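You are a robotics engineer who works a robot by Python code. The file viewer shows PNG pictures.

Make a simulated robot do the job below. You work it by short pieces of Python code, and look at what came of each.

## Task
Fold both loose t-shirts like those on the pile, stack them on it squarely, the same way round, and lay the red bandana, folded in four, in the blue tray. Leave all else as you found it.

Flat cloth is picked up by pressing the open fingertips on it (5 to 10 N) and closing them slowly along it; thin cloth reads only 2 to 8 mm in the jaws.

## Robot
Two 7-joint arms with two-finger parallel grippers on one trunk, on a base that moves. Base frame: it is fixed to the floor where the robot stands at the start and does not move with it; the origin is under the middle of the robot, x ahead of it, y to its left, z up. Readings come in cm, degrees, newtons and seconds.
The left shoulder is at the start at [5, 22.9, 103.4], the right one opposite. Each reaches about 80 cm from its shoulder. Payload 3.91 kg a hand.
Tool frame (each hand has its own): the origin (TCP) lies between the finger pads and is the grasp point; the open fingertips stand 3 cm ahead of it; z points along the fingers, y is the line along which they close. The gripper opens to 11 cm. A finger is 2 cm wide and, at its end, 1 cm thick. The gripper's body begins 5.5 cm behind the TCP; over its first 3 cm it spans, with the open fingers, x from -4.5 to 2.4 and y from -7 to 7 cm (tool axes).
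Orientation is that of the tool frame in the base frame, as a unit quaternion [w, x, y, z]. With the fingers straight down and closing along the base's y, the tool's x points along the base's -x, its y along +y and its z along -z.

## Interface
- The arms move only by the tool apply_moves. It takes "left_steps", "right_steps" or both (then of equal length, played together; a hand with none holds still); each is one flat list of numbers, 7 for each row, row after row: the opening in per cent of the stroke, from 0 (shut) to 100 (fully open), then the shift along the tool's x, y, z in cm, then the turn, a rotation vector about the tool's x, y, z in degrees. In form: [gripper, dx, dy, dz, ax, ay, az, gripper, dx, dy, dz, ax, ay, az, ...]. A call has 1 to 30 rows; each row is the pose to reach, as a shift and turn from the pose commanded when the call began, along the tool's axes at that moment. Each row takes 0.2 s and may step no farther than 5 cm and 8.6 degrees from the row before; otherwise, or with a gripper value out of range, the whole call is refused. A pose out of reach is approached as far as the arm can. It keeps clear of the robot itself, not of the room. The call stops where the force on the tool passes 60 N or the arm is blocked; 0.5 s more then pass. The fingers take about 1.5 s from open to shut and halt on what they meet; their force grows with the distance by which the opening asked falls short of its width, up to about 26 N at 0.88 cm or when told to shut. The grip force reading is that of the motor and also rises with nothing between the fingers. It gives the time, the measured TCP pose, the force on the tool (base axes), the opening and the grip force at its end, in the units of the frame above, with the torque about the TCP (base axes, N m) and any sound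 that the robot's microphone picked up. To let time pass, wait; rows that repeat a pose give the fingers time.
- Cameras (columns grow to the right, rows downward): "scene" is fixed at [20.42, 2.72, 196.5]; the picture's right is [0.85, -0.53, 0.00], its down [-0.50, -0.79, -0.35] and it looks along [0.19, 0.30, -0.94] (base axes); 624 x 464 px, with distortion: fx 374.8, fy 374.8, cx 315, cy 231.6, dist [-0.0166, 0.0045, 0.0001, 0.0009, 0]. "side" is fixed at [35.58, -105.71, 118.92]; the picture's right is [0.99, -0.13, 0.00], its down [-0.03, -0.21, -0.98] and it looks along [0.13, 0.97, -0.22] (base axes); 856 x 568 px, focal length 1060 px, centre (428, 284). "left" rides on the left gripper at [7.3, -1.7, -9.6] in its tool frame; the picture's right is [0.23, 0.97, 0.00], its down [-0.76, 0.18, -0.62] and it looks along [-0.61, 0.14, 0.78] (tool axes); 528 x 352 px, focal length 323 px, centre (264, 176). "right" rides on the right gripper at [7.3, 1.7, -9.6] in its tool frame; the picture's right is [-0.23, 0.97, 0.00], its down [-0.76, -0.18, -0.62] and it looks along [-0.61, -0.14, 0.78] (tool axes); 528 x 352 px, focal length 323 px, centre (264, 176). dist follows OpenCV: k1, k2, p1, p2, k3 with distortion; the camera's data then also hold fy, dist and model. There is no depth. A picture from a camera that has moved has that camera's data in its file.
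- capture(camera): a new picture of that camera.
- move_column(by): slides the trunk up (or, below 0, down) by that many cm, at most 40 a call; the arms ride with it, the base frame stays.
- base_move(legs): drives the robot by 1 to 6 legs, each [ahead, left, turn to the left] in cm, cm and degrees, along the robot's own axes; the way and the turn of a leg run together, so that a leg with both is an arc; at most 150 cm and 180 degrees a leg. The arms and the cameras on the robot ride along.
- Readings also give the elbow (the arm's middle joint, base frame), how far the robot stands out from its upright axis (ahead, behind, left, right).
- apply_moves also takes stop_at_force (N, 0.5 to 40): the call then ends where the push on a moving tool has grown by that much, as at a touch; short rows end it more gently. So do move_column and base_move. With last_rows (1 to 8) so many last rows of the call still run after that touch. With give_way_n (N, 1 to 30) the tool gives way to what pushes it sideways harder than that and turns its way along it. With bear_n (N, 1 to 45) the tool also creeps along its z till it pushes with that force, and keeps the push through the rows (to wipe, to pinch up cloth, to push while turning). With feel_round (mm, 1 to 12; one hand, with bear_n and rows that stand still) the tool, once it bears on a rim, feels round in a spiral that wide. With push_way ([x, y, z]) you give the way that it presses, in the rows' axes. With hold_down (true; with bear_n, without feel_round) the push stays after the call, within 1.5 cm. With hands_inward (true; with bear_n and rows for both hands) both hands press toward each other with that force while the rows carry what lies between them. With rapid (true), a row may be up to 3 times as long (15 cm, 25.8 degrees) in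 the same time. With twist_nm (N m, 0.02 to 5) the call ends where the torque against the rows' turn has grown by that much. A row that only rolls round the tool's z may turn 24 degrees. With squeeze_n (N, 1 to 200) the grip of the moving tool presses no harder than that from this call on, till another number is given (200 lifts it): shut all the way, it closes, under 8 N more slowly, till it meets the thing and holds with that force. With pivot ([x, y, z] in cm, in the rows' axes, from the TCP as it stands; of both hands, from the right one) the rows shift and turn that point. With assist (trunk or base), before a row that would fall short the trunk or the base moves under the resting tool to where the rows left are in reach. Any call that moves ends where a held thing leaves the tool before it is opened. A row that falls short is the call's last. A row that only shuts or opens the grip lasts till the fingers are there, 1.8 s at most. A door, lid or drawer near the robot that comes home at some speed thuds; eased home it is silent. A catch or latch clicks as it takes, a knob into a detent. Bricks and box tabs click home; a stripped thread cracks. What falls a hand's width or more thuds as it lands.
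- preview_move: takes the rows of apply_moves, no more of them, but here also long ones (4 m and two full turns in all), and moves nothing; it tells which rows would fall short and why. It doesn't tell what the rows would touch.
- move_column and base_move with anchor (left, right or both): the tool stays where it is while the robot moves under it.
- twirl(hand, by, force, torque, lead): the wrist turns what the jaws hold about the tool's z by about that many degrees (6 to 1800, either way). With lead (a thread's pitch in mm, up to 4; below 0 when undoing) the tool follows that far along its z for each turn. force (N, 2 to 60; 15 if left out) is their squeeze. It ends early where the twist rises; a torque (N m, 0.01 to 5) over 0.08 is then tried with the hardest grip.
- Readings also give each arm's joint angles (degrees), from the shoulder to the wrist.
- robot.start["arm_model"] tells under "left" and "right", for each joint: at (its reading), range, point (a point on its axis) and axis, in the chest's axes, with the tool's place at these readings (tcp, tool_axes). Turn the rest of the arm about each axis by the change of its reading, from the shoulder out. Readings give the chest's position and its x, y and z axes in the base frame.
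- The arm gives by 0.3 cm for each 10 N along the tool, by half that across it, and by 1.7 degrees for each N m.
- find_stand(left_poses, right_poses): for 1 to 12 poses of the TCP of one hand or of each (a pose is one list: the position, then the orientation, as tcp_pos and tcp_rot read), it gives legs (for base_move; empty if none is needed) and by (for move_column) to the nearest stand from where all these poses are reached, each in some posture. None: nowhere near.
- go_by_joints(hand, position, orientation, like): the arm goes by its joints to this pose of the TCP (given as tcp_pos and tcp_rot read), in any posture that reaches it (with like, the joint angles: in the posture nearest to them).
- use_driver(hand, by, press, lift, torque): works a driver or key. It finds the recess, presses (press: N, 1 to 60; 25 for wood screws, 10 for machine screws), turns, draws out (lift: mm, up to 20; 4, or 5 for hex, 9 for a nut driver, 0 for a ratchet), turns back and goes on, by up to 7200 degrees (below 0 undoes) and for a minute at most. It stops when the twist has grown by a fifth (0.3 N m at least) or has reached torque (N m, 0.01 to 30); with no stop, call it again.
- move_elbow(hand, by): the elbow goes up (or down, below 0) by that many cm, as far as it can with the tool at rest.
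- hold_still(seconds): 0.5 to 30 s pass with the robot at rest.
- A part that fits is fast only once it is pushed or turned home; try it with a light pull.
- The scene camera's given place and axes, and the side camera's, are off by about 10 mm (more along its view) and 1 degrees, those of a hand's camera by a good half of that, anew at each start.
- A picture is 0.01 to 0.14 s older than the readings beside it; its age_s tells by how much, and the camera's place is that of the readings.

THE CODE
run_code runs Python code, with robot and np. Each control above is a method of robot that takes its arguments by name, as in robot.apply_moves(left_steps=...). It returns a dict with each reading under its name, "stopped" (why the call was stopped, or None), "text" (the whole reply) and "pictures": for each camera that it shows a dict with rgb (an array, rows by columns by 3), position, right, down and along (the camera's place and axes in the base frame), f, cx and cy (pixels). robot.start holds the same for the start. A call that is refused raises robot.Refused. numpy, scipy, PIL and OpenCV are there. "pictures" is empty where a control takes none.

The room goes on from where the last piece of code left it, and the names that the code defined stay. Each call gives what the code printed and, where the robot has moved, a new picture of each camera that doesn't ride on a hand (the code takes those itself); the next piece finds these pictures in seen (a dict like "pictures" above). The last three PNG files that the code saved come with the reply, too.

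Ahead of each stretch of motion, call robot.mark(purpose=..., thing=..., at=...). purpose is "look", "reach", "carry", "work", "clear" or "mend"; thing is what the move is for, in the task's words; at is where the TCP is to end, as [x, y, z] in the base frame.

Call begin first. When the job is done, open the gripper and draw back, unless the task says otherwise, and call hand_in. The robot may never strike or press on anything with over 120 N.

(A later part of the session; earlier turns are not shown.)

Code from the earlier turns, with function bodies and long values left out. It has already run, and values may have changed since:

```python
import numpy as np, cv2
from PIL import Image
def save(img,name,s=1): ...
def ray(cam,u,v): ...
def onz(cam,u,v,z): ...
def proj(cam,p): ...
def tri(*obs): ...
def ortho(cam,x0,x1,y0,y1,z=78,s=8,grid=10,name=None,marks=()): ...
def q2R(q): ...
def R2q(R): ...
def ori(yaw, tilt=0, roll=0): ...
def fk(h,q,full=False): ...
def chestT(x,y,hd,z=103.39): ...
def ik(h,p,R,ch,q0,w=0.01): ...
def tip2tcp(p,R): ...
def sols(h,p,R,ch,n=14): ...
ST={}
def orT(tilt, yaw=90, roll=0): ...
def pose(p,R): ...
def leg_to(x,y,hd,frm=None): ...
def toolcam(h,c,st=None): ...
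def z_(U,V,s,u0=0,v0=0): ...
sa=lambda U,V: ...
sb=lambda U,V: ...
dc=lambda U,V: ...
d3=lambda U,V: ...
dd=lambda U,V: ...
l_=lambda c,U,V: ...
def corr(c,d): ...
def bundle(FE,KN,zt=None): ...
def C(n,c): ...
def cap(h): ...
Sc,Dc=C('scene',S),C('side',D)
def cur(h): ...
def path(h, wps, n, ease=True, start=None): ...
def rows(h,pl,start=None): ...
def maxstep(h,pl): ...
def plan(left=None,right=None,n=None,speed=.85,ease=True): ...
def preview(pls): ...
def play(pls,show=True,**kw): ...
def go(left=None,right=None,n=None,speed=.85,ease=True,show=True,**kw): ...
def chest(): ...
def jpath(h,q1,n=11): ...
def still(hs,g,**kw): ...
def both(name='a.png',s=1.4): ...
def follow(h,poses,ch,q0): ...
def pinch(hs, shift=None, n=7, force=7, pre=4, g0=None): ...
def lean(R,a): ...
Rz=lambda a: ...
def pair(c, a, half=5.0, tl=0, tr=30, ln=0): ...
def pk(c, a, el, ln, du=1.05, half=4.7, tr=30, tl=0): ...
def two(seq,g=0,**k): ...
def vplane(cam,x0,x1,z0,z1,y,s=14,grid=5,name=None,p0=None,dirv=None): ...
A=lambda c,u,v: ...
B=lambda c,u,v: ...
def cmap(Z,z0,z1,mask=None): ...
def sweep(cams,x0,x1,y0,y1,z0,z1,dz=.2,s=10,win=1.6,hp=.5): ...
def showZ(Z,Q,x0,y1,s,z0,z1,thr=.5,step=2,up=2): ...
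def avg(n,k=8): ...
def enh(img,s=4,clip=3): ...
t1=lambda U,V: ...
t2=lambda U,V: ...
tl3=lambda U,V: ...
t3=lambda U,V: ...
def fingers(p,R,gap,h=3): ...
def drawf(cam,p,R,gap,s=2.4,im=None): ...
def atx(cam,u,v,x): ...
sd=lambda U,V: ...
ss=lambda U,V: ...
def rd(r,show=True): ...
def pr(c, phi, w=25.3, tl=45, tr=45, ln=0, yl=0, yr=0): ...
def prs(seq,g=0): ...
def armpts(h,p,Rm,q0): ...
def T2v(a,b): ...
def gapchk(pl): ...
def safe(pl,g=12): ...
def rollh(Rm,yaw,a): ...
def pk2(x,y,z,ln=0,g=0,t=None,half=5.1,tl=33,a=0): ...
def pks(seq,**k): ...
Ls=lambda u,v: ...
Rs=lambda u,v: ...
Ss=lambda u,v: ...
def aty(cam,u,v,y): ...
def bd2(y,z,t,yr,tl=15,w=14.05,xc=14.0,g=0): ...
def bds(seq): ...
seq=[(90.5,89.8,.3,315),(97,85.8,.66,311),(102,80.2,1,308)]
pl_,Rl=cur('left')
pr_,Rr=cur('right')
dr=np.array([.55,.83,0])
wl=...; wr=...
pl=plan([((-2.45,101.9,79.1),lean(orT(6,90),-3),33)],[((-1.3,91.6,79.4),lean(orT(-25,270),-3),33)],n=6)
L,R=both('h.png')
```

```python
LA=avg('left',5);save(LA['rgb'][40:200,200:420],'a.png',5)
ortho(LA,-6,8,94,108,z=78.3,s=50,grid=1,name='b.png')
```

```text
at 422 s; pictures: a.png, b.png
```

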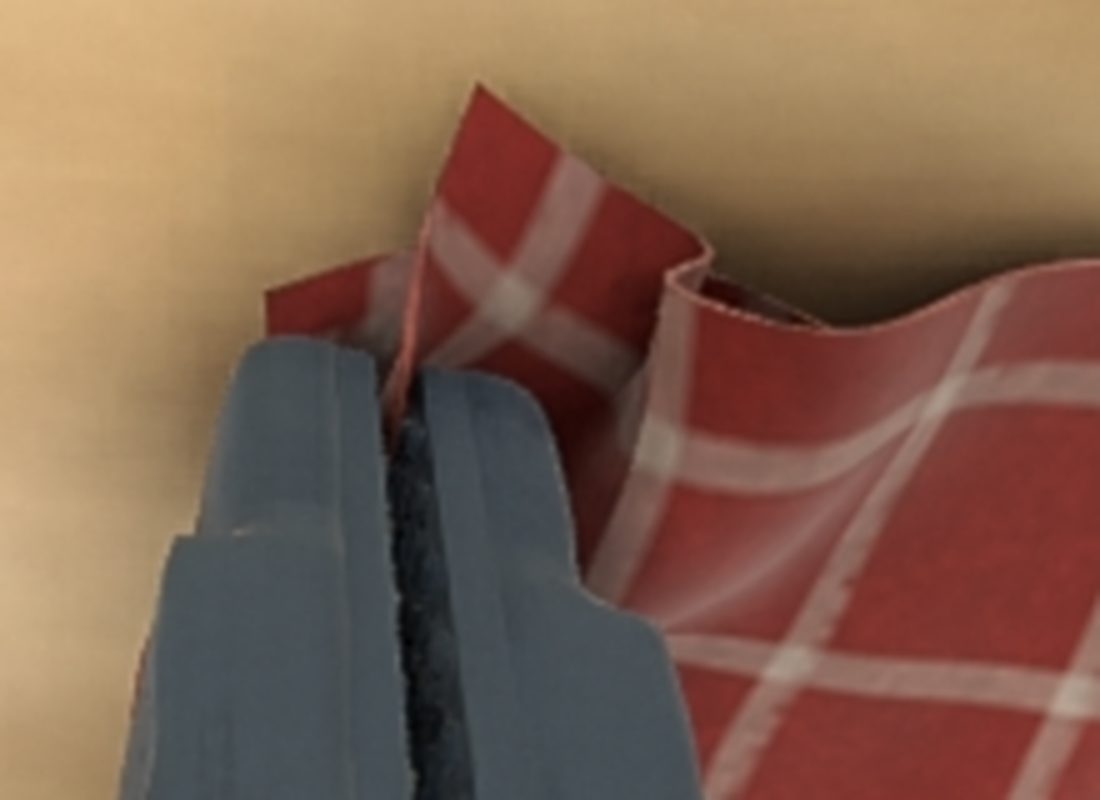

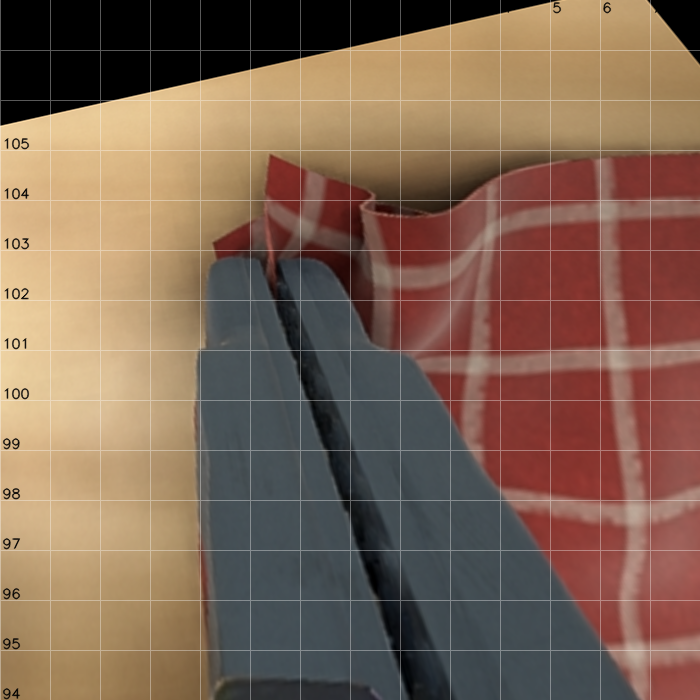

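```python
pl_,Rl=cur('left')
robot.mark(purpose='mend',thing='red bandana end',at=[-1.2,101.4,82.5])
pl=plan(left=[(pl_+[-.8,0,0],Rl,16,.3),(pl_+[-.8,0,.1],Rl,28,.55),(pl_+[-.5,-.2,1.3],orT(6,90),34,1)],n=7,ease=False)
if safe(pl,9.5): play(pl)
LA=avg('left',3);save(LA['rgb'][20:220,150:420],'a.png',4)
ortho(LA,-6,8,94,108,z=78.3,s=50,grid=1,name='b.png')
```

```text
7 rows; every row is in reach
arm gap [10. 10. 10. 10. 10. 10. 10.]
t 424.1 stopped: None
  left tcp [ -1.15 101.39  82.41] tip [ -1.14 101.71  79.43] z [ 0.    0.11 -0.99] F [0.2, 0.3, -0.1] gap 3.56 grip 0.1 q [90.6, 23.6, -126.1, 87.6, -94.5, 51.4, 66.9] elb [-21.92, 86.31, 118.72]
  right tcp [ 0.3  90.78 81.38] tip [ 0.43 92.05 78.66] z [ 0.04  0.42 -0.91] F [-1.5, 0.1, 6.6] gap 0.28 grip 7.5 q [76.4, -12.9, -117.4, 82.9, -126.1, 74.5, -69.7] elb [26.21, 86.49, 111.7]
  base [12.25, 52.45, 90.2] chest [12.26, 52.52, 119.62]
at 424 s; pictures: scene, side, a.png, b.png
```

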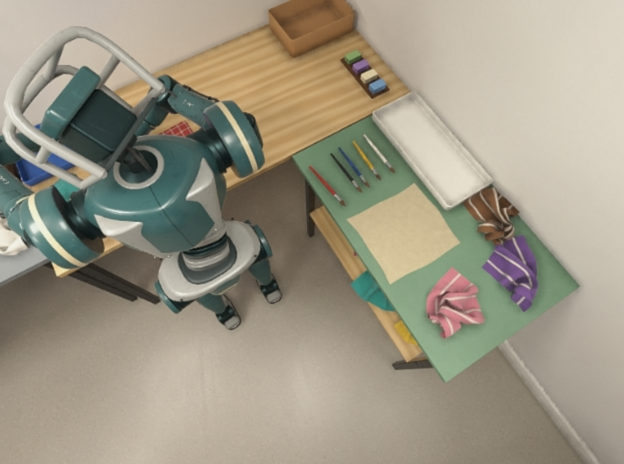

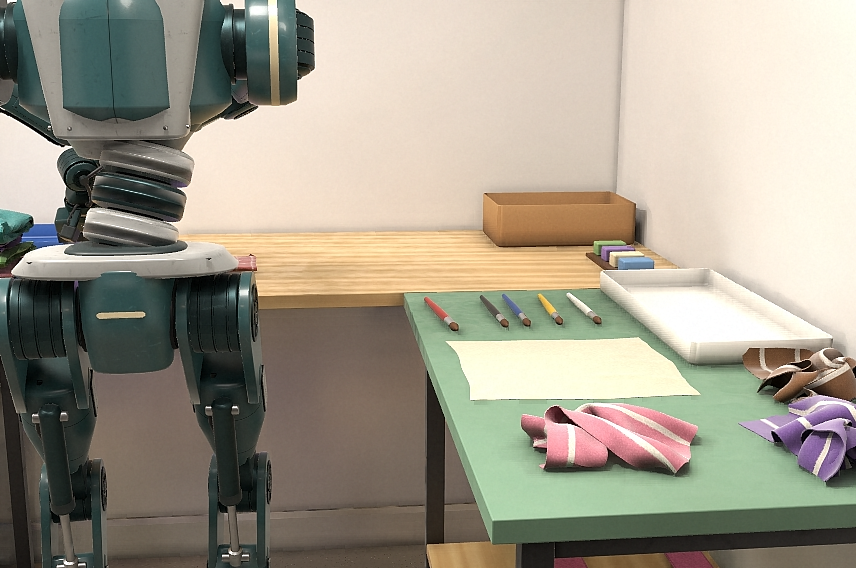

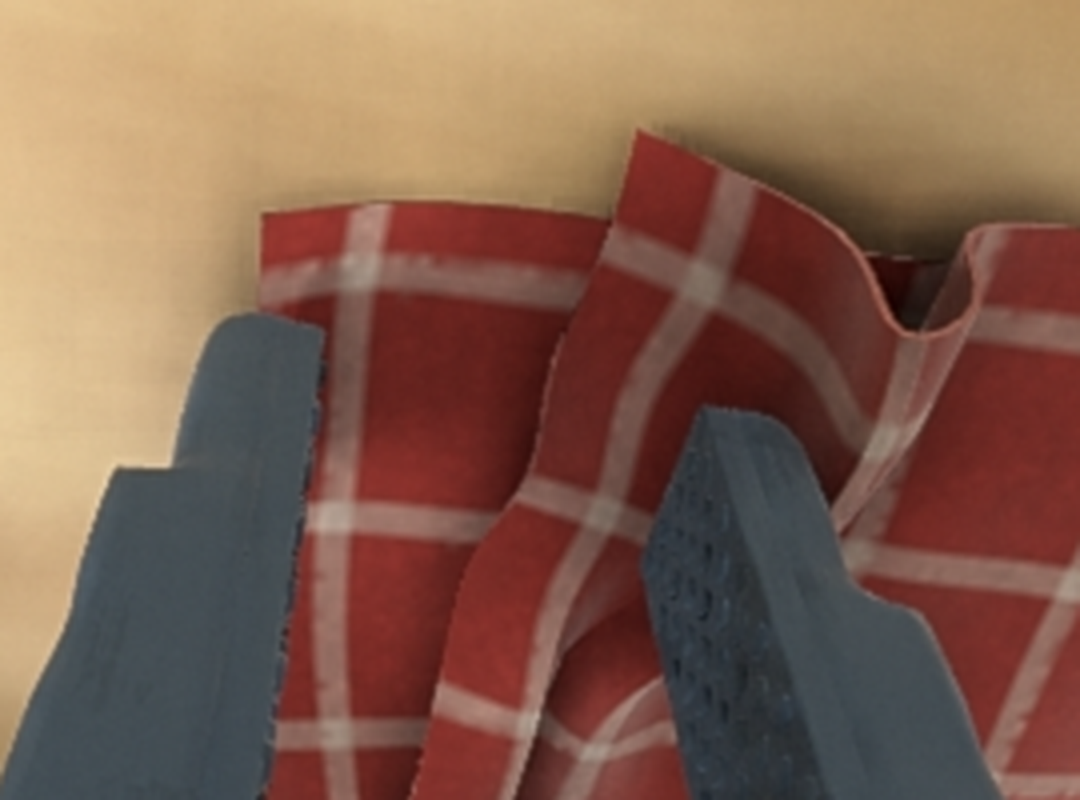

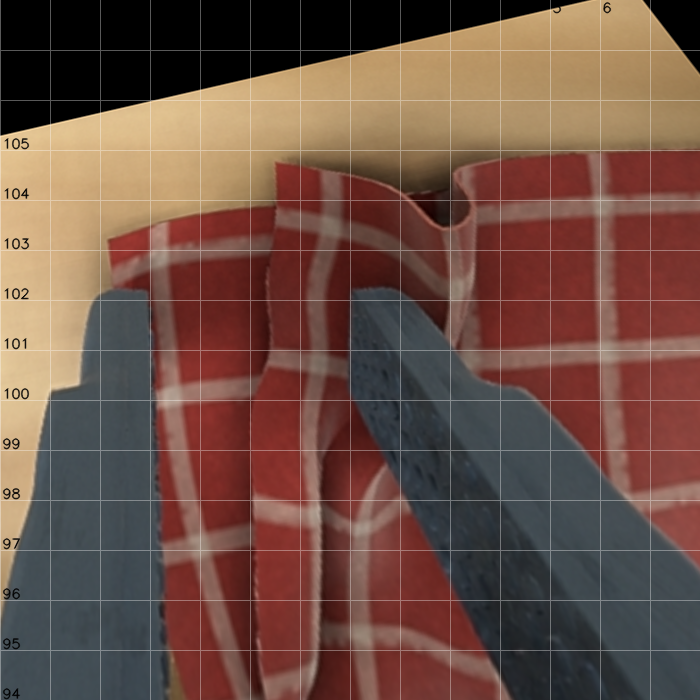

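```python
robot.mark(purpose='mend',thing='red bandana end',at=[1.4,101.2,81.4])
r=go(left=[((-.6,101.4,79.0),orT(6,90),39)],n=3,show=False)
r=pinch(['left'],{'left':[2.05,0,0]},force=7,n=8)
LA=avg('left',3);save(LA['rgb'][20:220,150:420],'a.png',4)
```

```text
t 428.1 stopped: None
  left tcp [  1.43 101.28  81.3 ] tip [  1.41 101.59  78.32] z [-0.01  0.1  -0.99] F [-1.8, -0.3, 6.2] gap 0.28 grip 7.1 q [88.4, 19.1, -125.3, 84.4, -94.8, 52.2, 68.2] elb [-19.61, 87.09, 117.6]
  right tcp [ 0.31 90.77 81.38] tip [ 0.44 92.05 78.67] z [ 0.04  0.43 -0.9 ] F [-1.5, 0.5, 6.6] gap 0.28 grip 7.4 q [76.4, -12.9, -117.5, 82.9, -126.1, 74.5, -69.7] elb [26.21, 86.49, 111.7]
  base [12.25, 52.45, 90.2] chest [12.25, 52.48, 119.62]
at 428 s; pictures: scene, side, a.png
```

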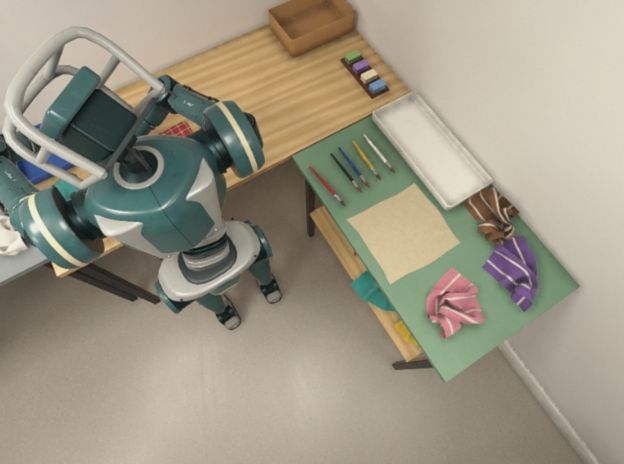

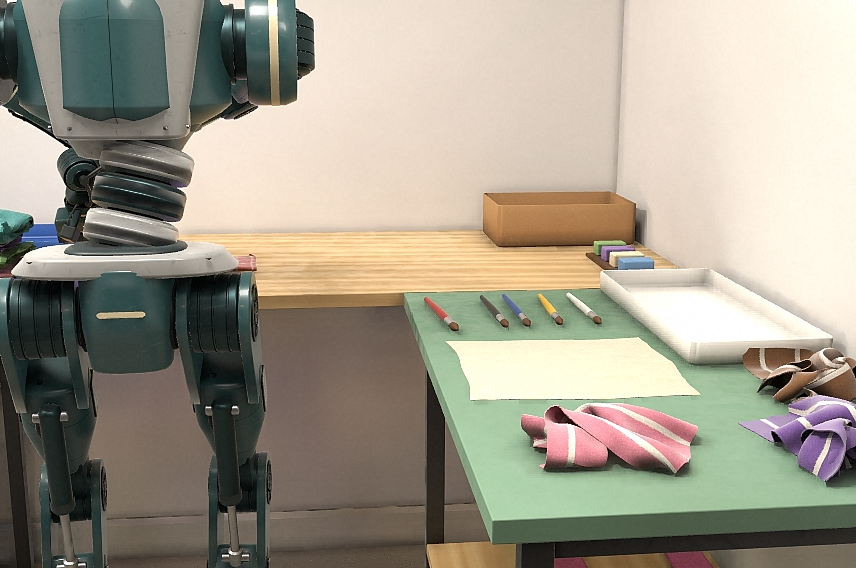

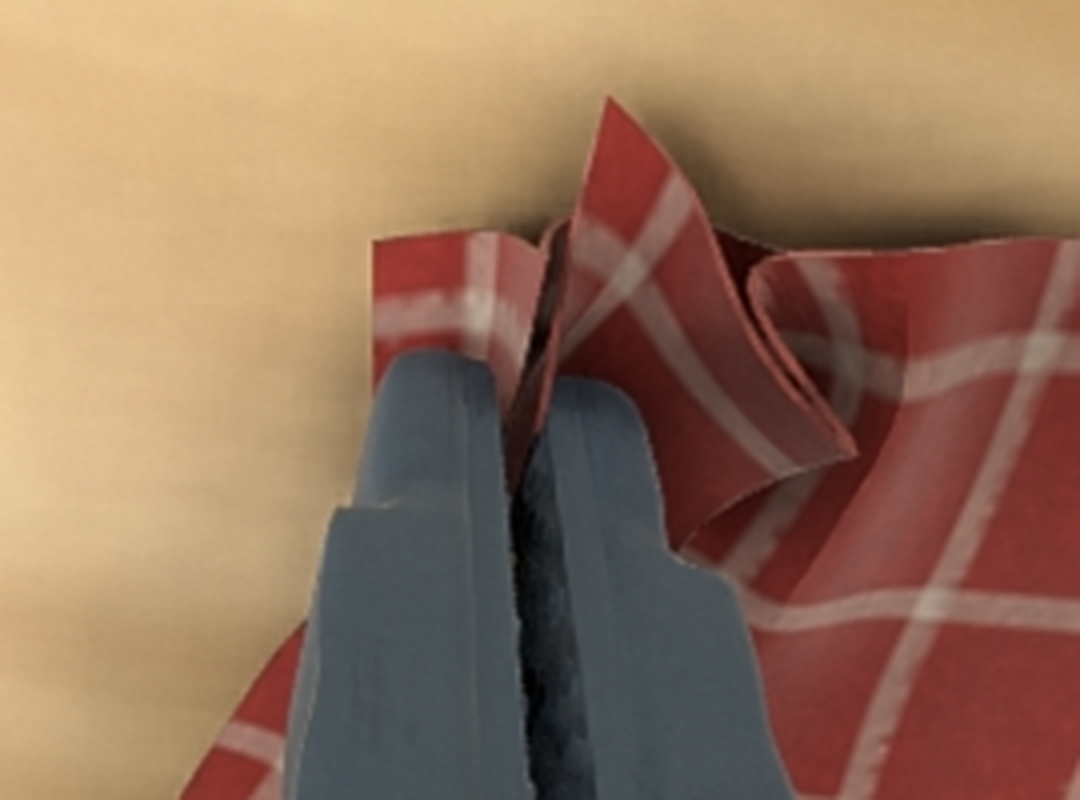

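```python
wl=[((x,y,z),orT(tl,90),0,t) for x,y,z,tl,t in[(3,101.6,82,6,.14),(8,101.7,86,8,.34),(12.3,101.7,87,9,.52),(18,101.8,84.8,11,.75),(22.8,101.9,80,12,1)]]
wr=[((x,y,z),orT(-27,270),0,t) for x,y,z,t in[(2.3,92,83,.14),(8.2,92.1,87.7,.34),(13.3,92.1,89,.52),(20,92.2,86,.75),(25.9,92.3,80.3,1)]]
pl=plan(wl,wr,n=18)
robot.mark(purpose='work',thing='red bandana second fold',at=[22.8,101.3,82.9])
if safe(pl,9.4): play(pl)
L,R=both('h.png')
Image.fromarray(np.hstack([ortho(L,8,34,84,110,z=78.4,s=28,grid=2),ortho(R,8,34,84,110,z=78.4,s=28,grid=2)])).save('a.png')
```

```text
18 rows; every row is in reach
arm gap [10. 10. 10. 10.  9.  9.  9.  9.  9.  9.  9.  9.  9. 10. 10. 10. 10. 10.]
at 428 s; pictures: scene, side, h.png, a.png
```

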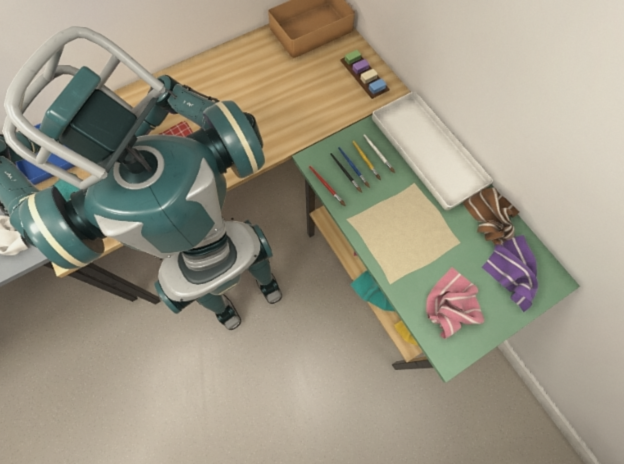

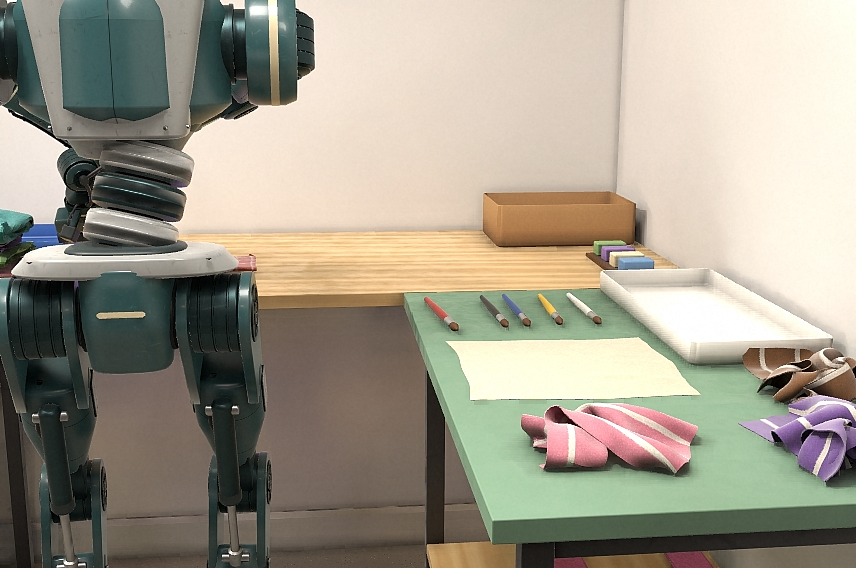

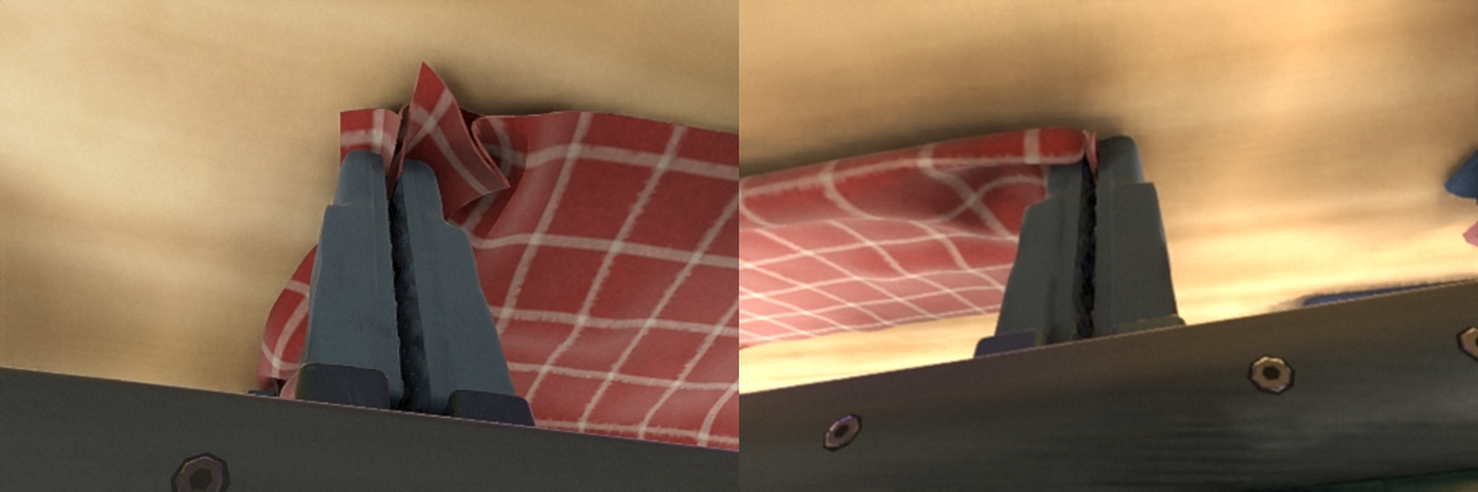

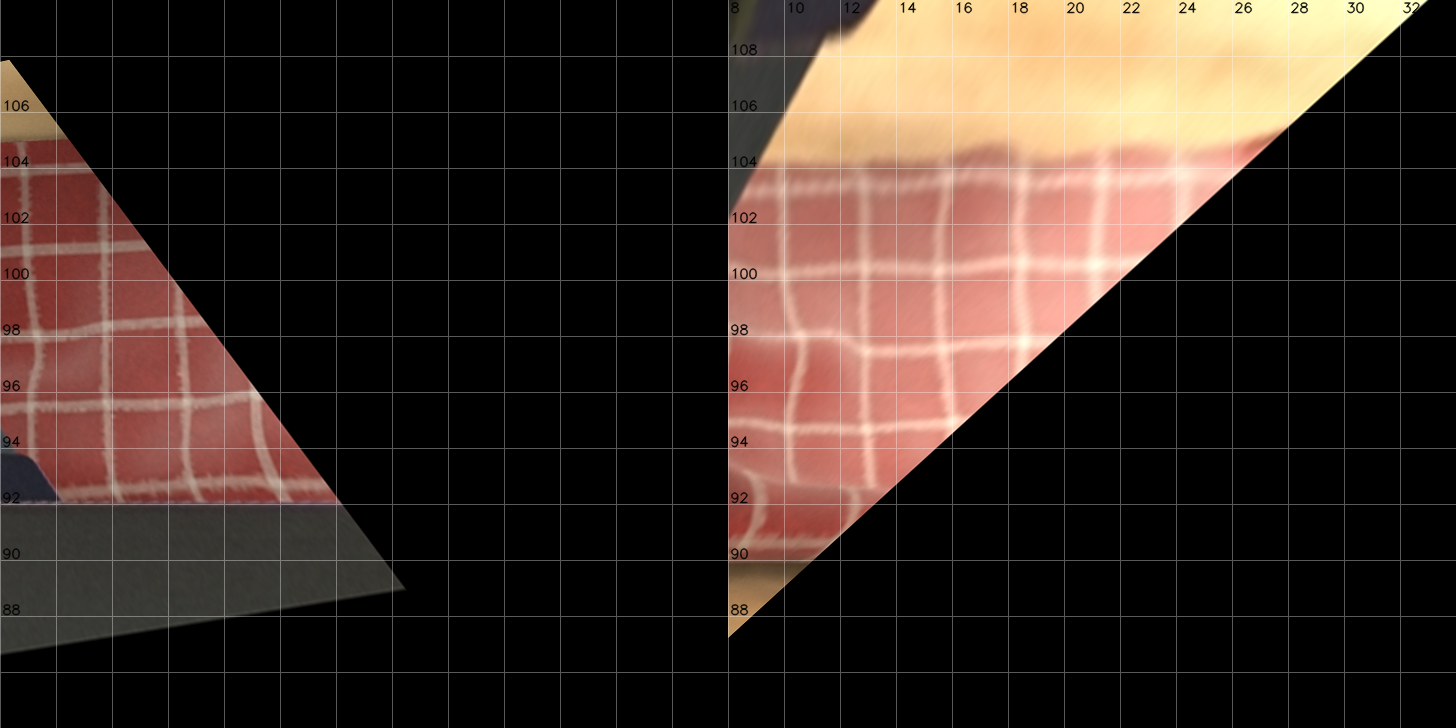

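```python
if safe(pl,9): play(pl)
L,R=both('h.png')
Image.fromarray(np.hstack([ortho(L,8,34,84,110,z=78.4,s=28,grid=2),ortho(R,8,34,84,110,z=78.4,s=28,grid=2)])).save('a.png')
```

```text
18 rows; every row is in reach
arm gap [10. 10. 10. 10.  9.  9.  9.  9.  9.  9.  9.  9.  9. 10. 10. 10. 10. 10.]
t 432.2 stopped: None
  left tcp [ 22.78 101.28  82.73] tip [ 22.8  101.9   79.79] z [ 0.01  0.21 -0.98] F [0.1, 0.1, 0.1] gap 0.28 grip 6.9 q [82.9, -13.6, -120.2, 58.4, -93.4, 58.5, 77.4] elb [-2.0, 86.8, 115.0]
  right tcp [25.92 90.9  82.84] tip [25.94 92.25 80.16] z [ 0.01  0.45 -0.89] F [-0.2, -0.1, 0.3] gap 0.28 grip 7.5 q [85.7, 33.7, -129.1, 122.3, -147.6, 66.1, -67.6] elb [50.8, 84.42, 116.39]
  base [12.25, 52.45, 90.2] chest [12.25, 52.56, 119.62]
at 432 s; pictures: scene, side, h.png, a.png
```

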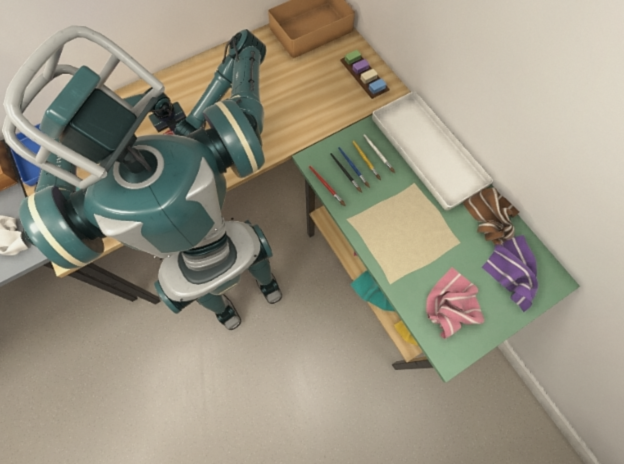

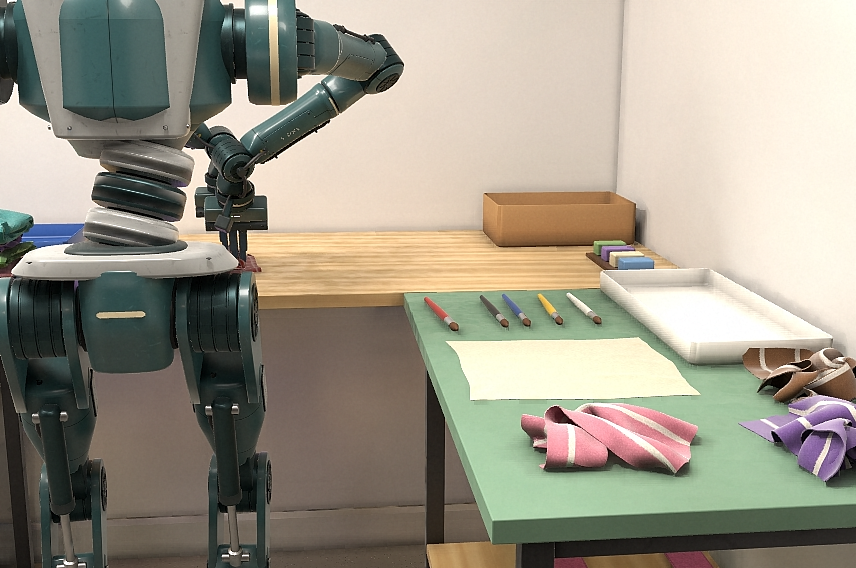

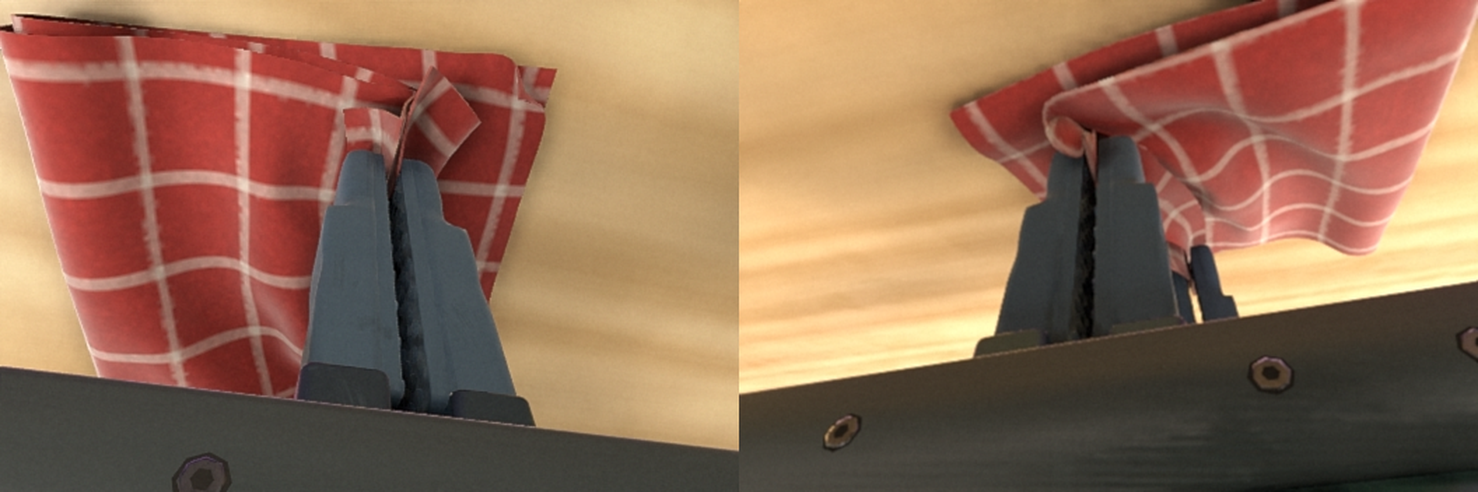

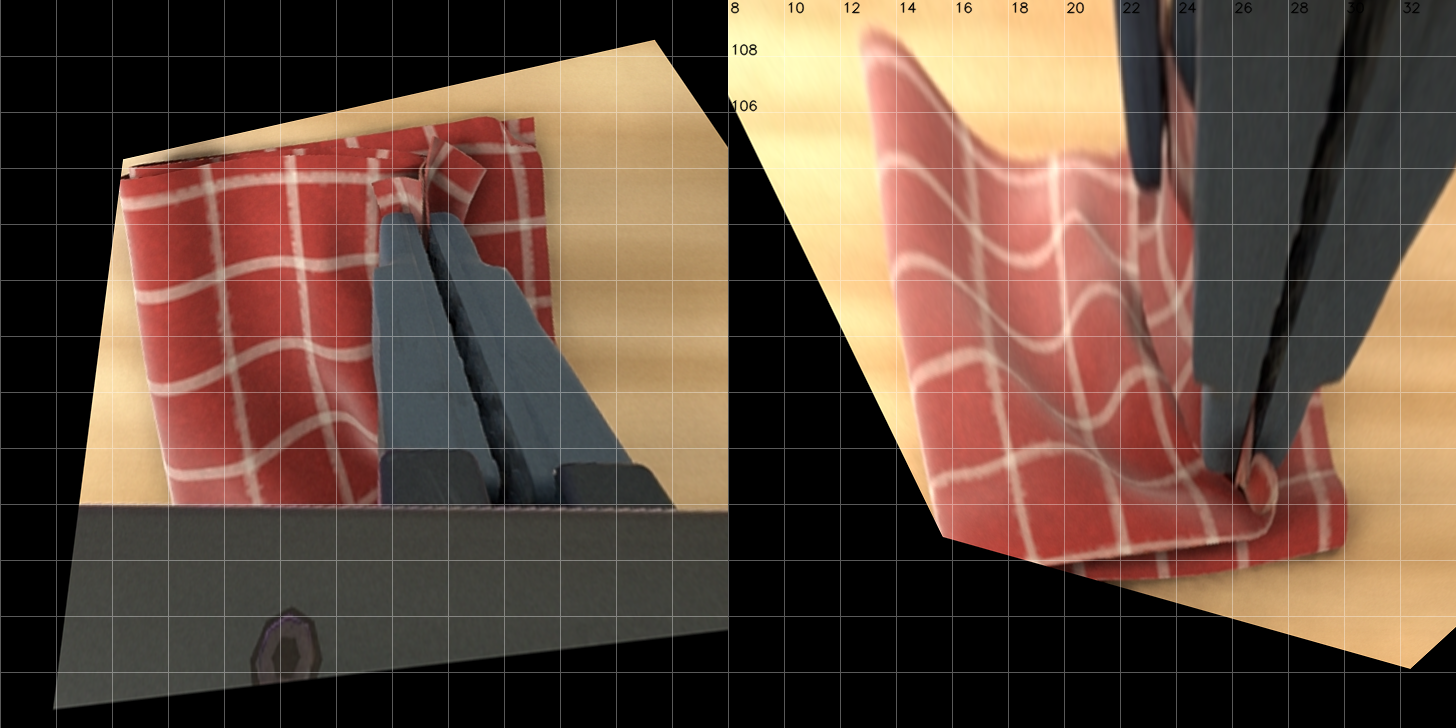

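```python
pl_,Rl=cur('left');pr_,Rr=cur('right')
robot.mark(purpose='clear',thing='red bandana',at=[26.5,102,86])
wl=[(pl_+[0,.6,0],Rl,0,.14),(pl_+[.6,.7,0],Rl,13,.32),(pl_+[1.8,.8,0],Rl,30,.54),(pl_+[3.8,1,1],Rl,34,.78),(pl_+[4,.8,4],Rl,36,1)]
wr=[(pr_+[.8,.1,0],Rr,0,.14),(pr_+[1.4,.2,0],Rr,13,.32),(pr_+[2.5,.3,0],Rr,30,.54),(pr_+[4.3,.4,1],Rr,34,.78),(pr_+[6,0,4],Rr,36,1)]
pl=plan(wl,wr,n=10,ease=False)
if safe(pl,9):
    play(pl,show=False)
    pl=plan([((15.5,99,87),orT(20,97),38)],[((38,90,96),orT(-15,255),50)],n=8)
    robot.mark(purpose='reach',thing='red bandana fold',at=[15.6,98,89.8])
    if safe(pl,9): play(pl)
L,R=both('h.png')
ortho(L,6,34,84,110,z=78.8,s=28,grid=2,name='a.png')
```

```text
10 rows; every row is in reach
arm gap [11. 11. 11. 11. 11. 11. 11. 11. 11. 11.]
8 rows; every row is in reach
arm gap [12. 13. 14. 16. 17. 19. 21. 21.]
t 437.3 stopped: None
  left tcp [15.61 98.   89.7 ] tip [15.5  99.02 86.88] z [-0.04  0.34 -0.94] F [0.2, 0.2, -0.1] gap 4.07 grip 0.1 q [98.0, 0.2, -121.1, 92.2, -104.8, 62.1, 105.2] elb [-9.39, 88.21, 122.78]
  right tcp [37.77 89.17 98.93] tip [37.96 89.93 96.03] z [ 0.06  0.25 -0.97] F [-0.2, -0.2, -0.2] gap 5.38 grip 0.0 q [108.4, 67.4, -115.6, 135.7, -106.6, 77.3, -94.4] elb [62.91, 71.21, 122.98]
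  base [12.25, 52.45, 90.2] chest [12.26, 52.58, 119.56]
at 437 s; pictures: scene, side, h.png, a.png
```

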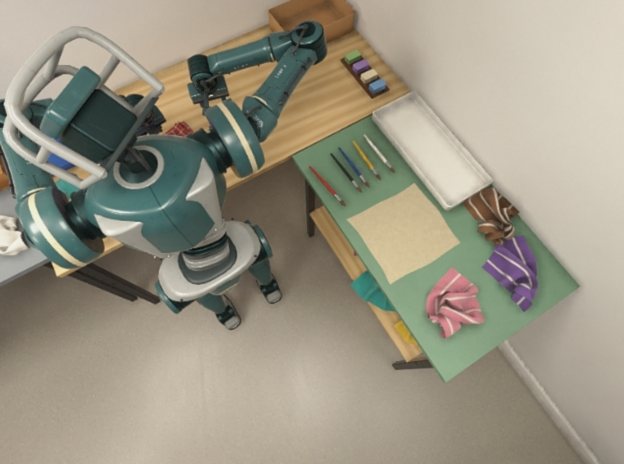

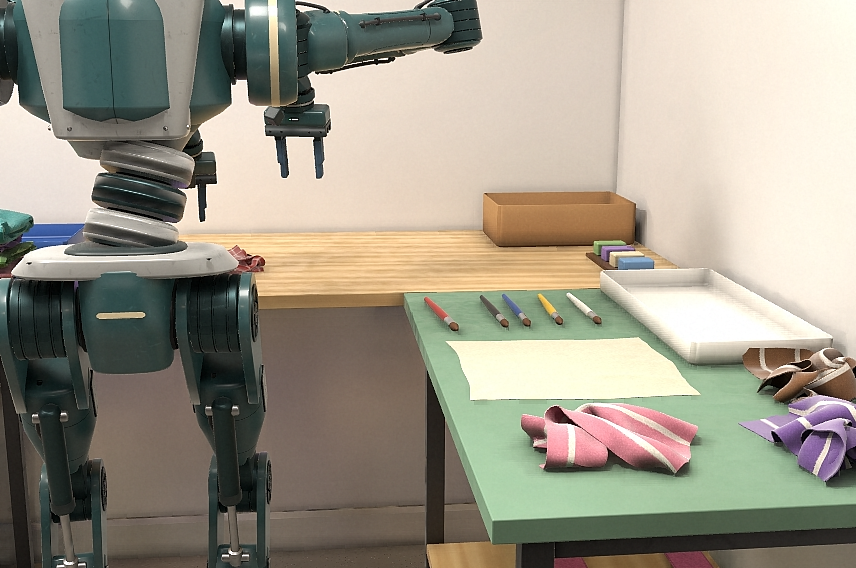

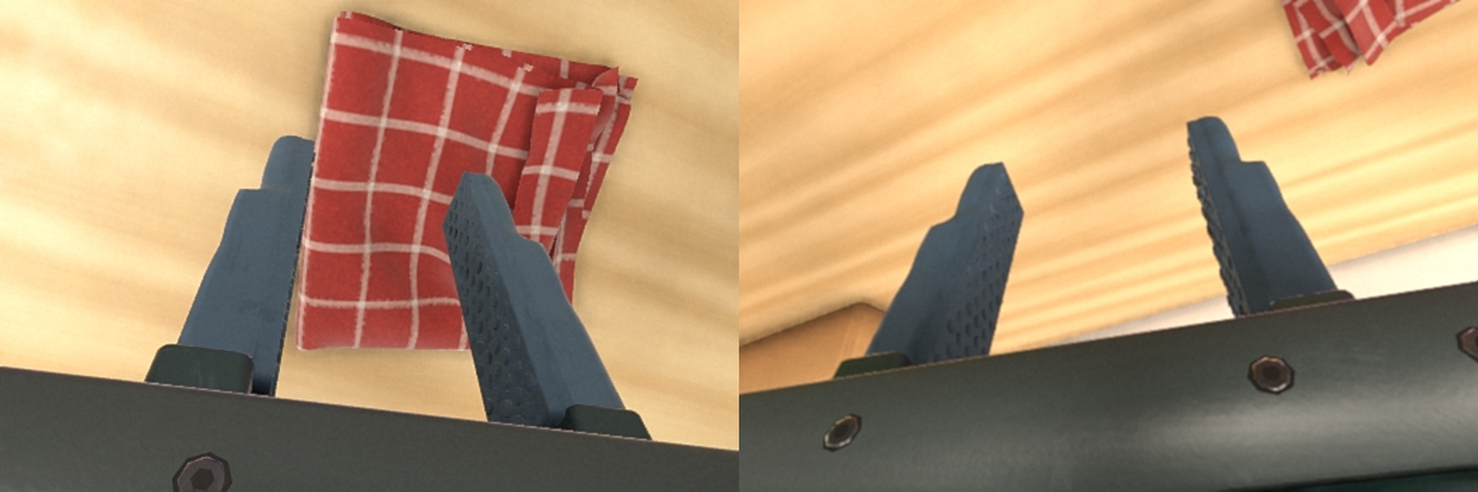

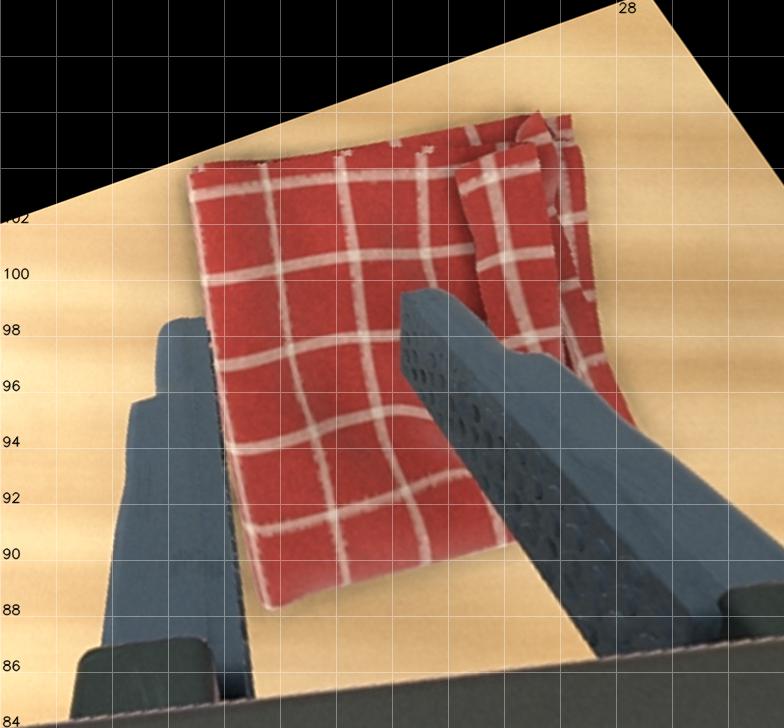

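```python
nd=np.array([np.cos(np.radians(10)),np.sin(np.radians(10)),0])
Rg=rollh(orT(29,100),100,-2)
print('outer lower by',(Rg[:,1]*np.sign(Rg[:,1]@nd))[2]*3.8)
robot.mark(purpose='reach',thing='red bandana fold',at=[15.2,95.2,81.5])
pl=plan(left=[((15.05,96.3,79.7),Rg,35)],n=6)
if safe(pl):
    play(pl,show=False)
    r=pinch(['left'],{'left':1.6*nd},force=7,pre=5)
LA=avg('left',2);save(LA['rgb'],'h.png',2)
Image.fromarray(np.hstack([ortho(Sc,-36,-4,103,136,z=z,s=20,grid=2) for z in(82.3,78.4)])).save('a.png')
```

```text
outer lower by 0.13261808746950393
6 rows; every row is in reach
arm gap [21. 21. 21. 21. 21. 21.]
t 441.9 stopped: None
  left tcp [16.69 95.78 81.43] tip [16.53 97.25 78.82] z [-0.05  0.49 -0.87] F [-1.8, 0.1, 8.0] gap 0.6 grip 20.3 q [86.7, -7.4, -129.7, 88.9, -125.7, 62.9, 127.0] elb [-5.51, 87.8, 117.0]
  right tcp [37.75 89.13 98.94] tip [37.95 89.89 96.05] z [ 0.07  0.25 -0.96] F [0.0, -0.2, -0.2] gap 5.38 grip 0.1 q [107.7, 67.3, -116.0, 135.6, -107.6, 76.8, -94.0] elb [62.92, 71.31, 123.29]
  base [12.24, 52.45, 90.2] chest [12.22, 52.52, 120.02]
at 442 s; pictures: scene, side, h.png, a.png
```

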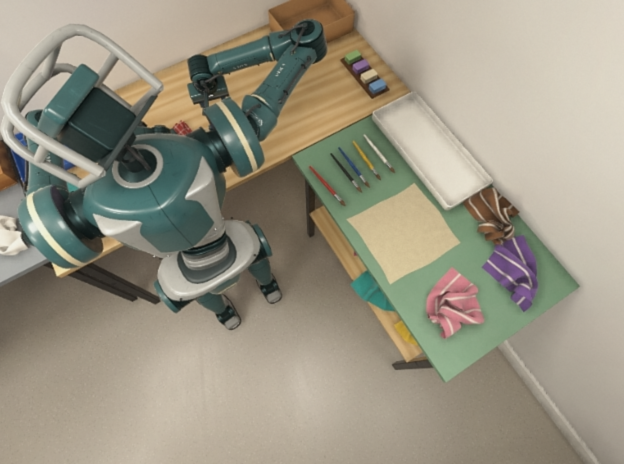

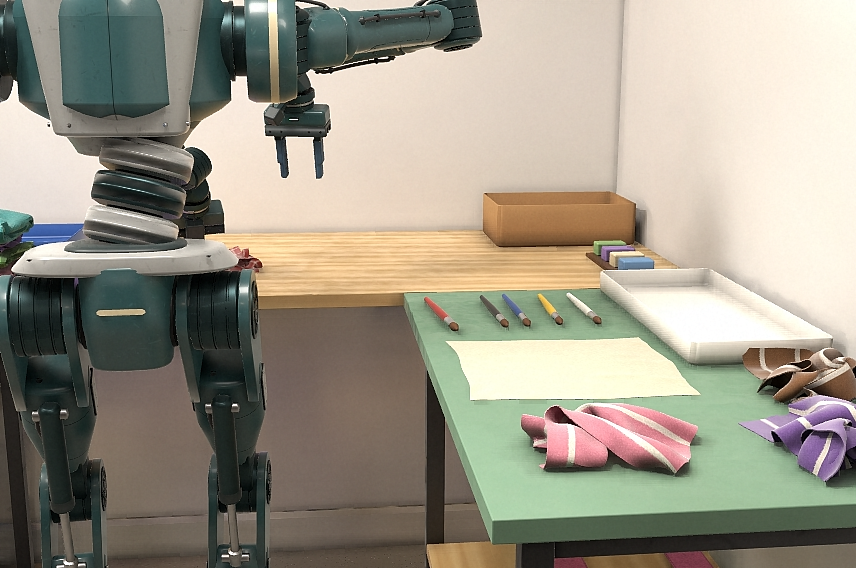

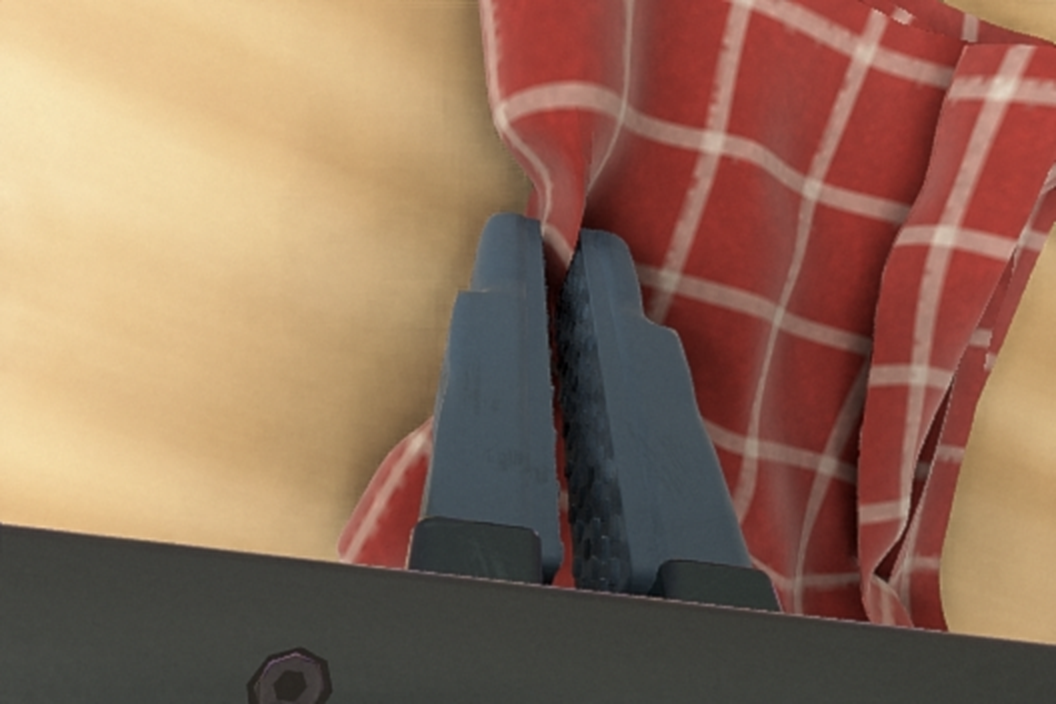

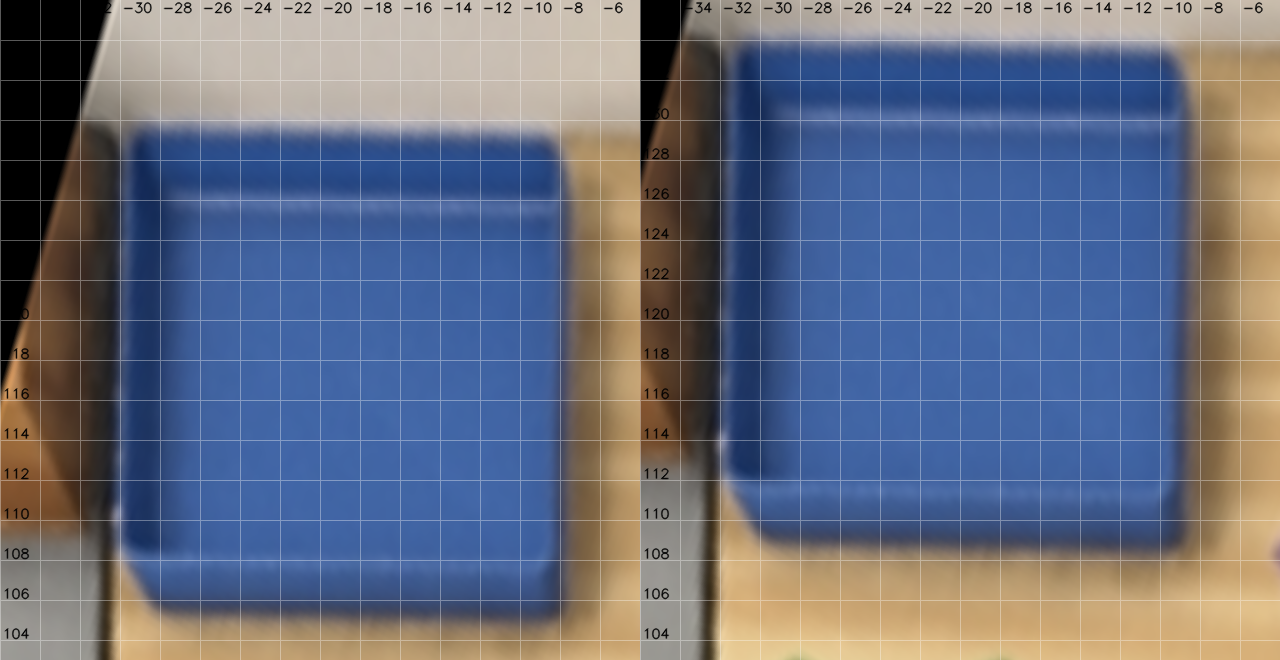

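```python
robot.mark(purpose='carry',thing='red bandana',at=[-12.5,118.5,100])
wl=[((16,98.5,88),orT(29,99),0,.25),((7,108,97),orT(29,95),0,.56),((-12.6,120,97.5),orT(29,90),0,1)]
pl=plan(left=wl,n=17)
ch=chest();follow('left',[(w[0],w[1]) for w in wl]+[((-24.9,120,80.3),lean(orT(29,90),-10))],ch,ST['left_joint angles'])
if safe(pl): play(pl)
LA=avg('left',2);save(LA['rgb'],'h.png',2);DA=avg('side',3);save(DA['rgb'][140:290,0:150],'a.png',5)
```

```text
left [16. 98. 88.] [  98.   -3. -122.   96. -115.   68.  118.] err 0.00 elbow [ -8.  88. 123.] wrist [ 18.  88. 107.]
   left [  7 108  97] [ 107.   15. -119.   94. -106.   62.   90.] err 0.00 elbow [-17.  87. 128.] wrist [  8.  97. 116.]
   left [-13. 120.  98.] [ 101.   33. -116.   70.  -94.   51.   41.] err 0.00 elbow [-27.  84. 124.] wrist [-13. 109. 117.]
   left [-25. 120.  80.] [ 71.  36. -98.  40. -73.  37.  -2.] err 0.00 elbow [-28.  82. 111.] wrist [-28. 109.  99.]
17 rows; every row is in reach
arm gap [20. 20. 19. 19. 19. 21. 23. 27. 30. 34. 37. 41. 45. 49. 52. 54. 55.]
t 445.8 stopped: None
  left tcp [-12.51 118.58  99.65] tip [-12.52 120.01  97.02] z [-0.    0.48 -0.88] F [0.4, -0.2, -0.3] gap 0.28 grip 11.6 q [100.0, 33.2, -115.0, 69.9, -94.2, 51.9, 41.5] elb [-26.39, 83.91, 123.6]
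  right tcp [37.77 89.17 98.92] tip [37.96 89.93 96.02] z [ 0.06  0.25 -0.97] F [0.1, 0.2, 0.0] gap 5.38 grip 0.2 q [108.1, 67.4, -115.8, 135.6, -107.0, 77.1, -94.2] elb [62.88, 71.2, 123.1]
  base [12.25, 52.45, 90.2] chest [12.26, 52.58, 119.76]
at 447 s; pictures: scene, side, h.png, a.png
```

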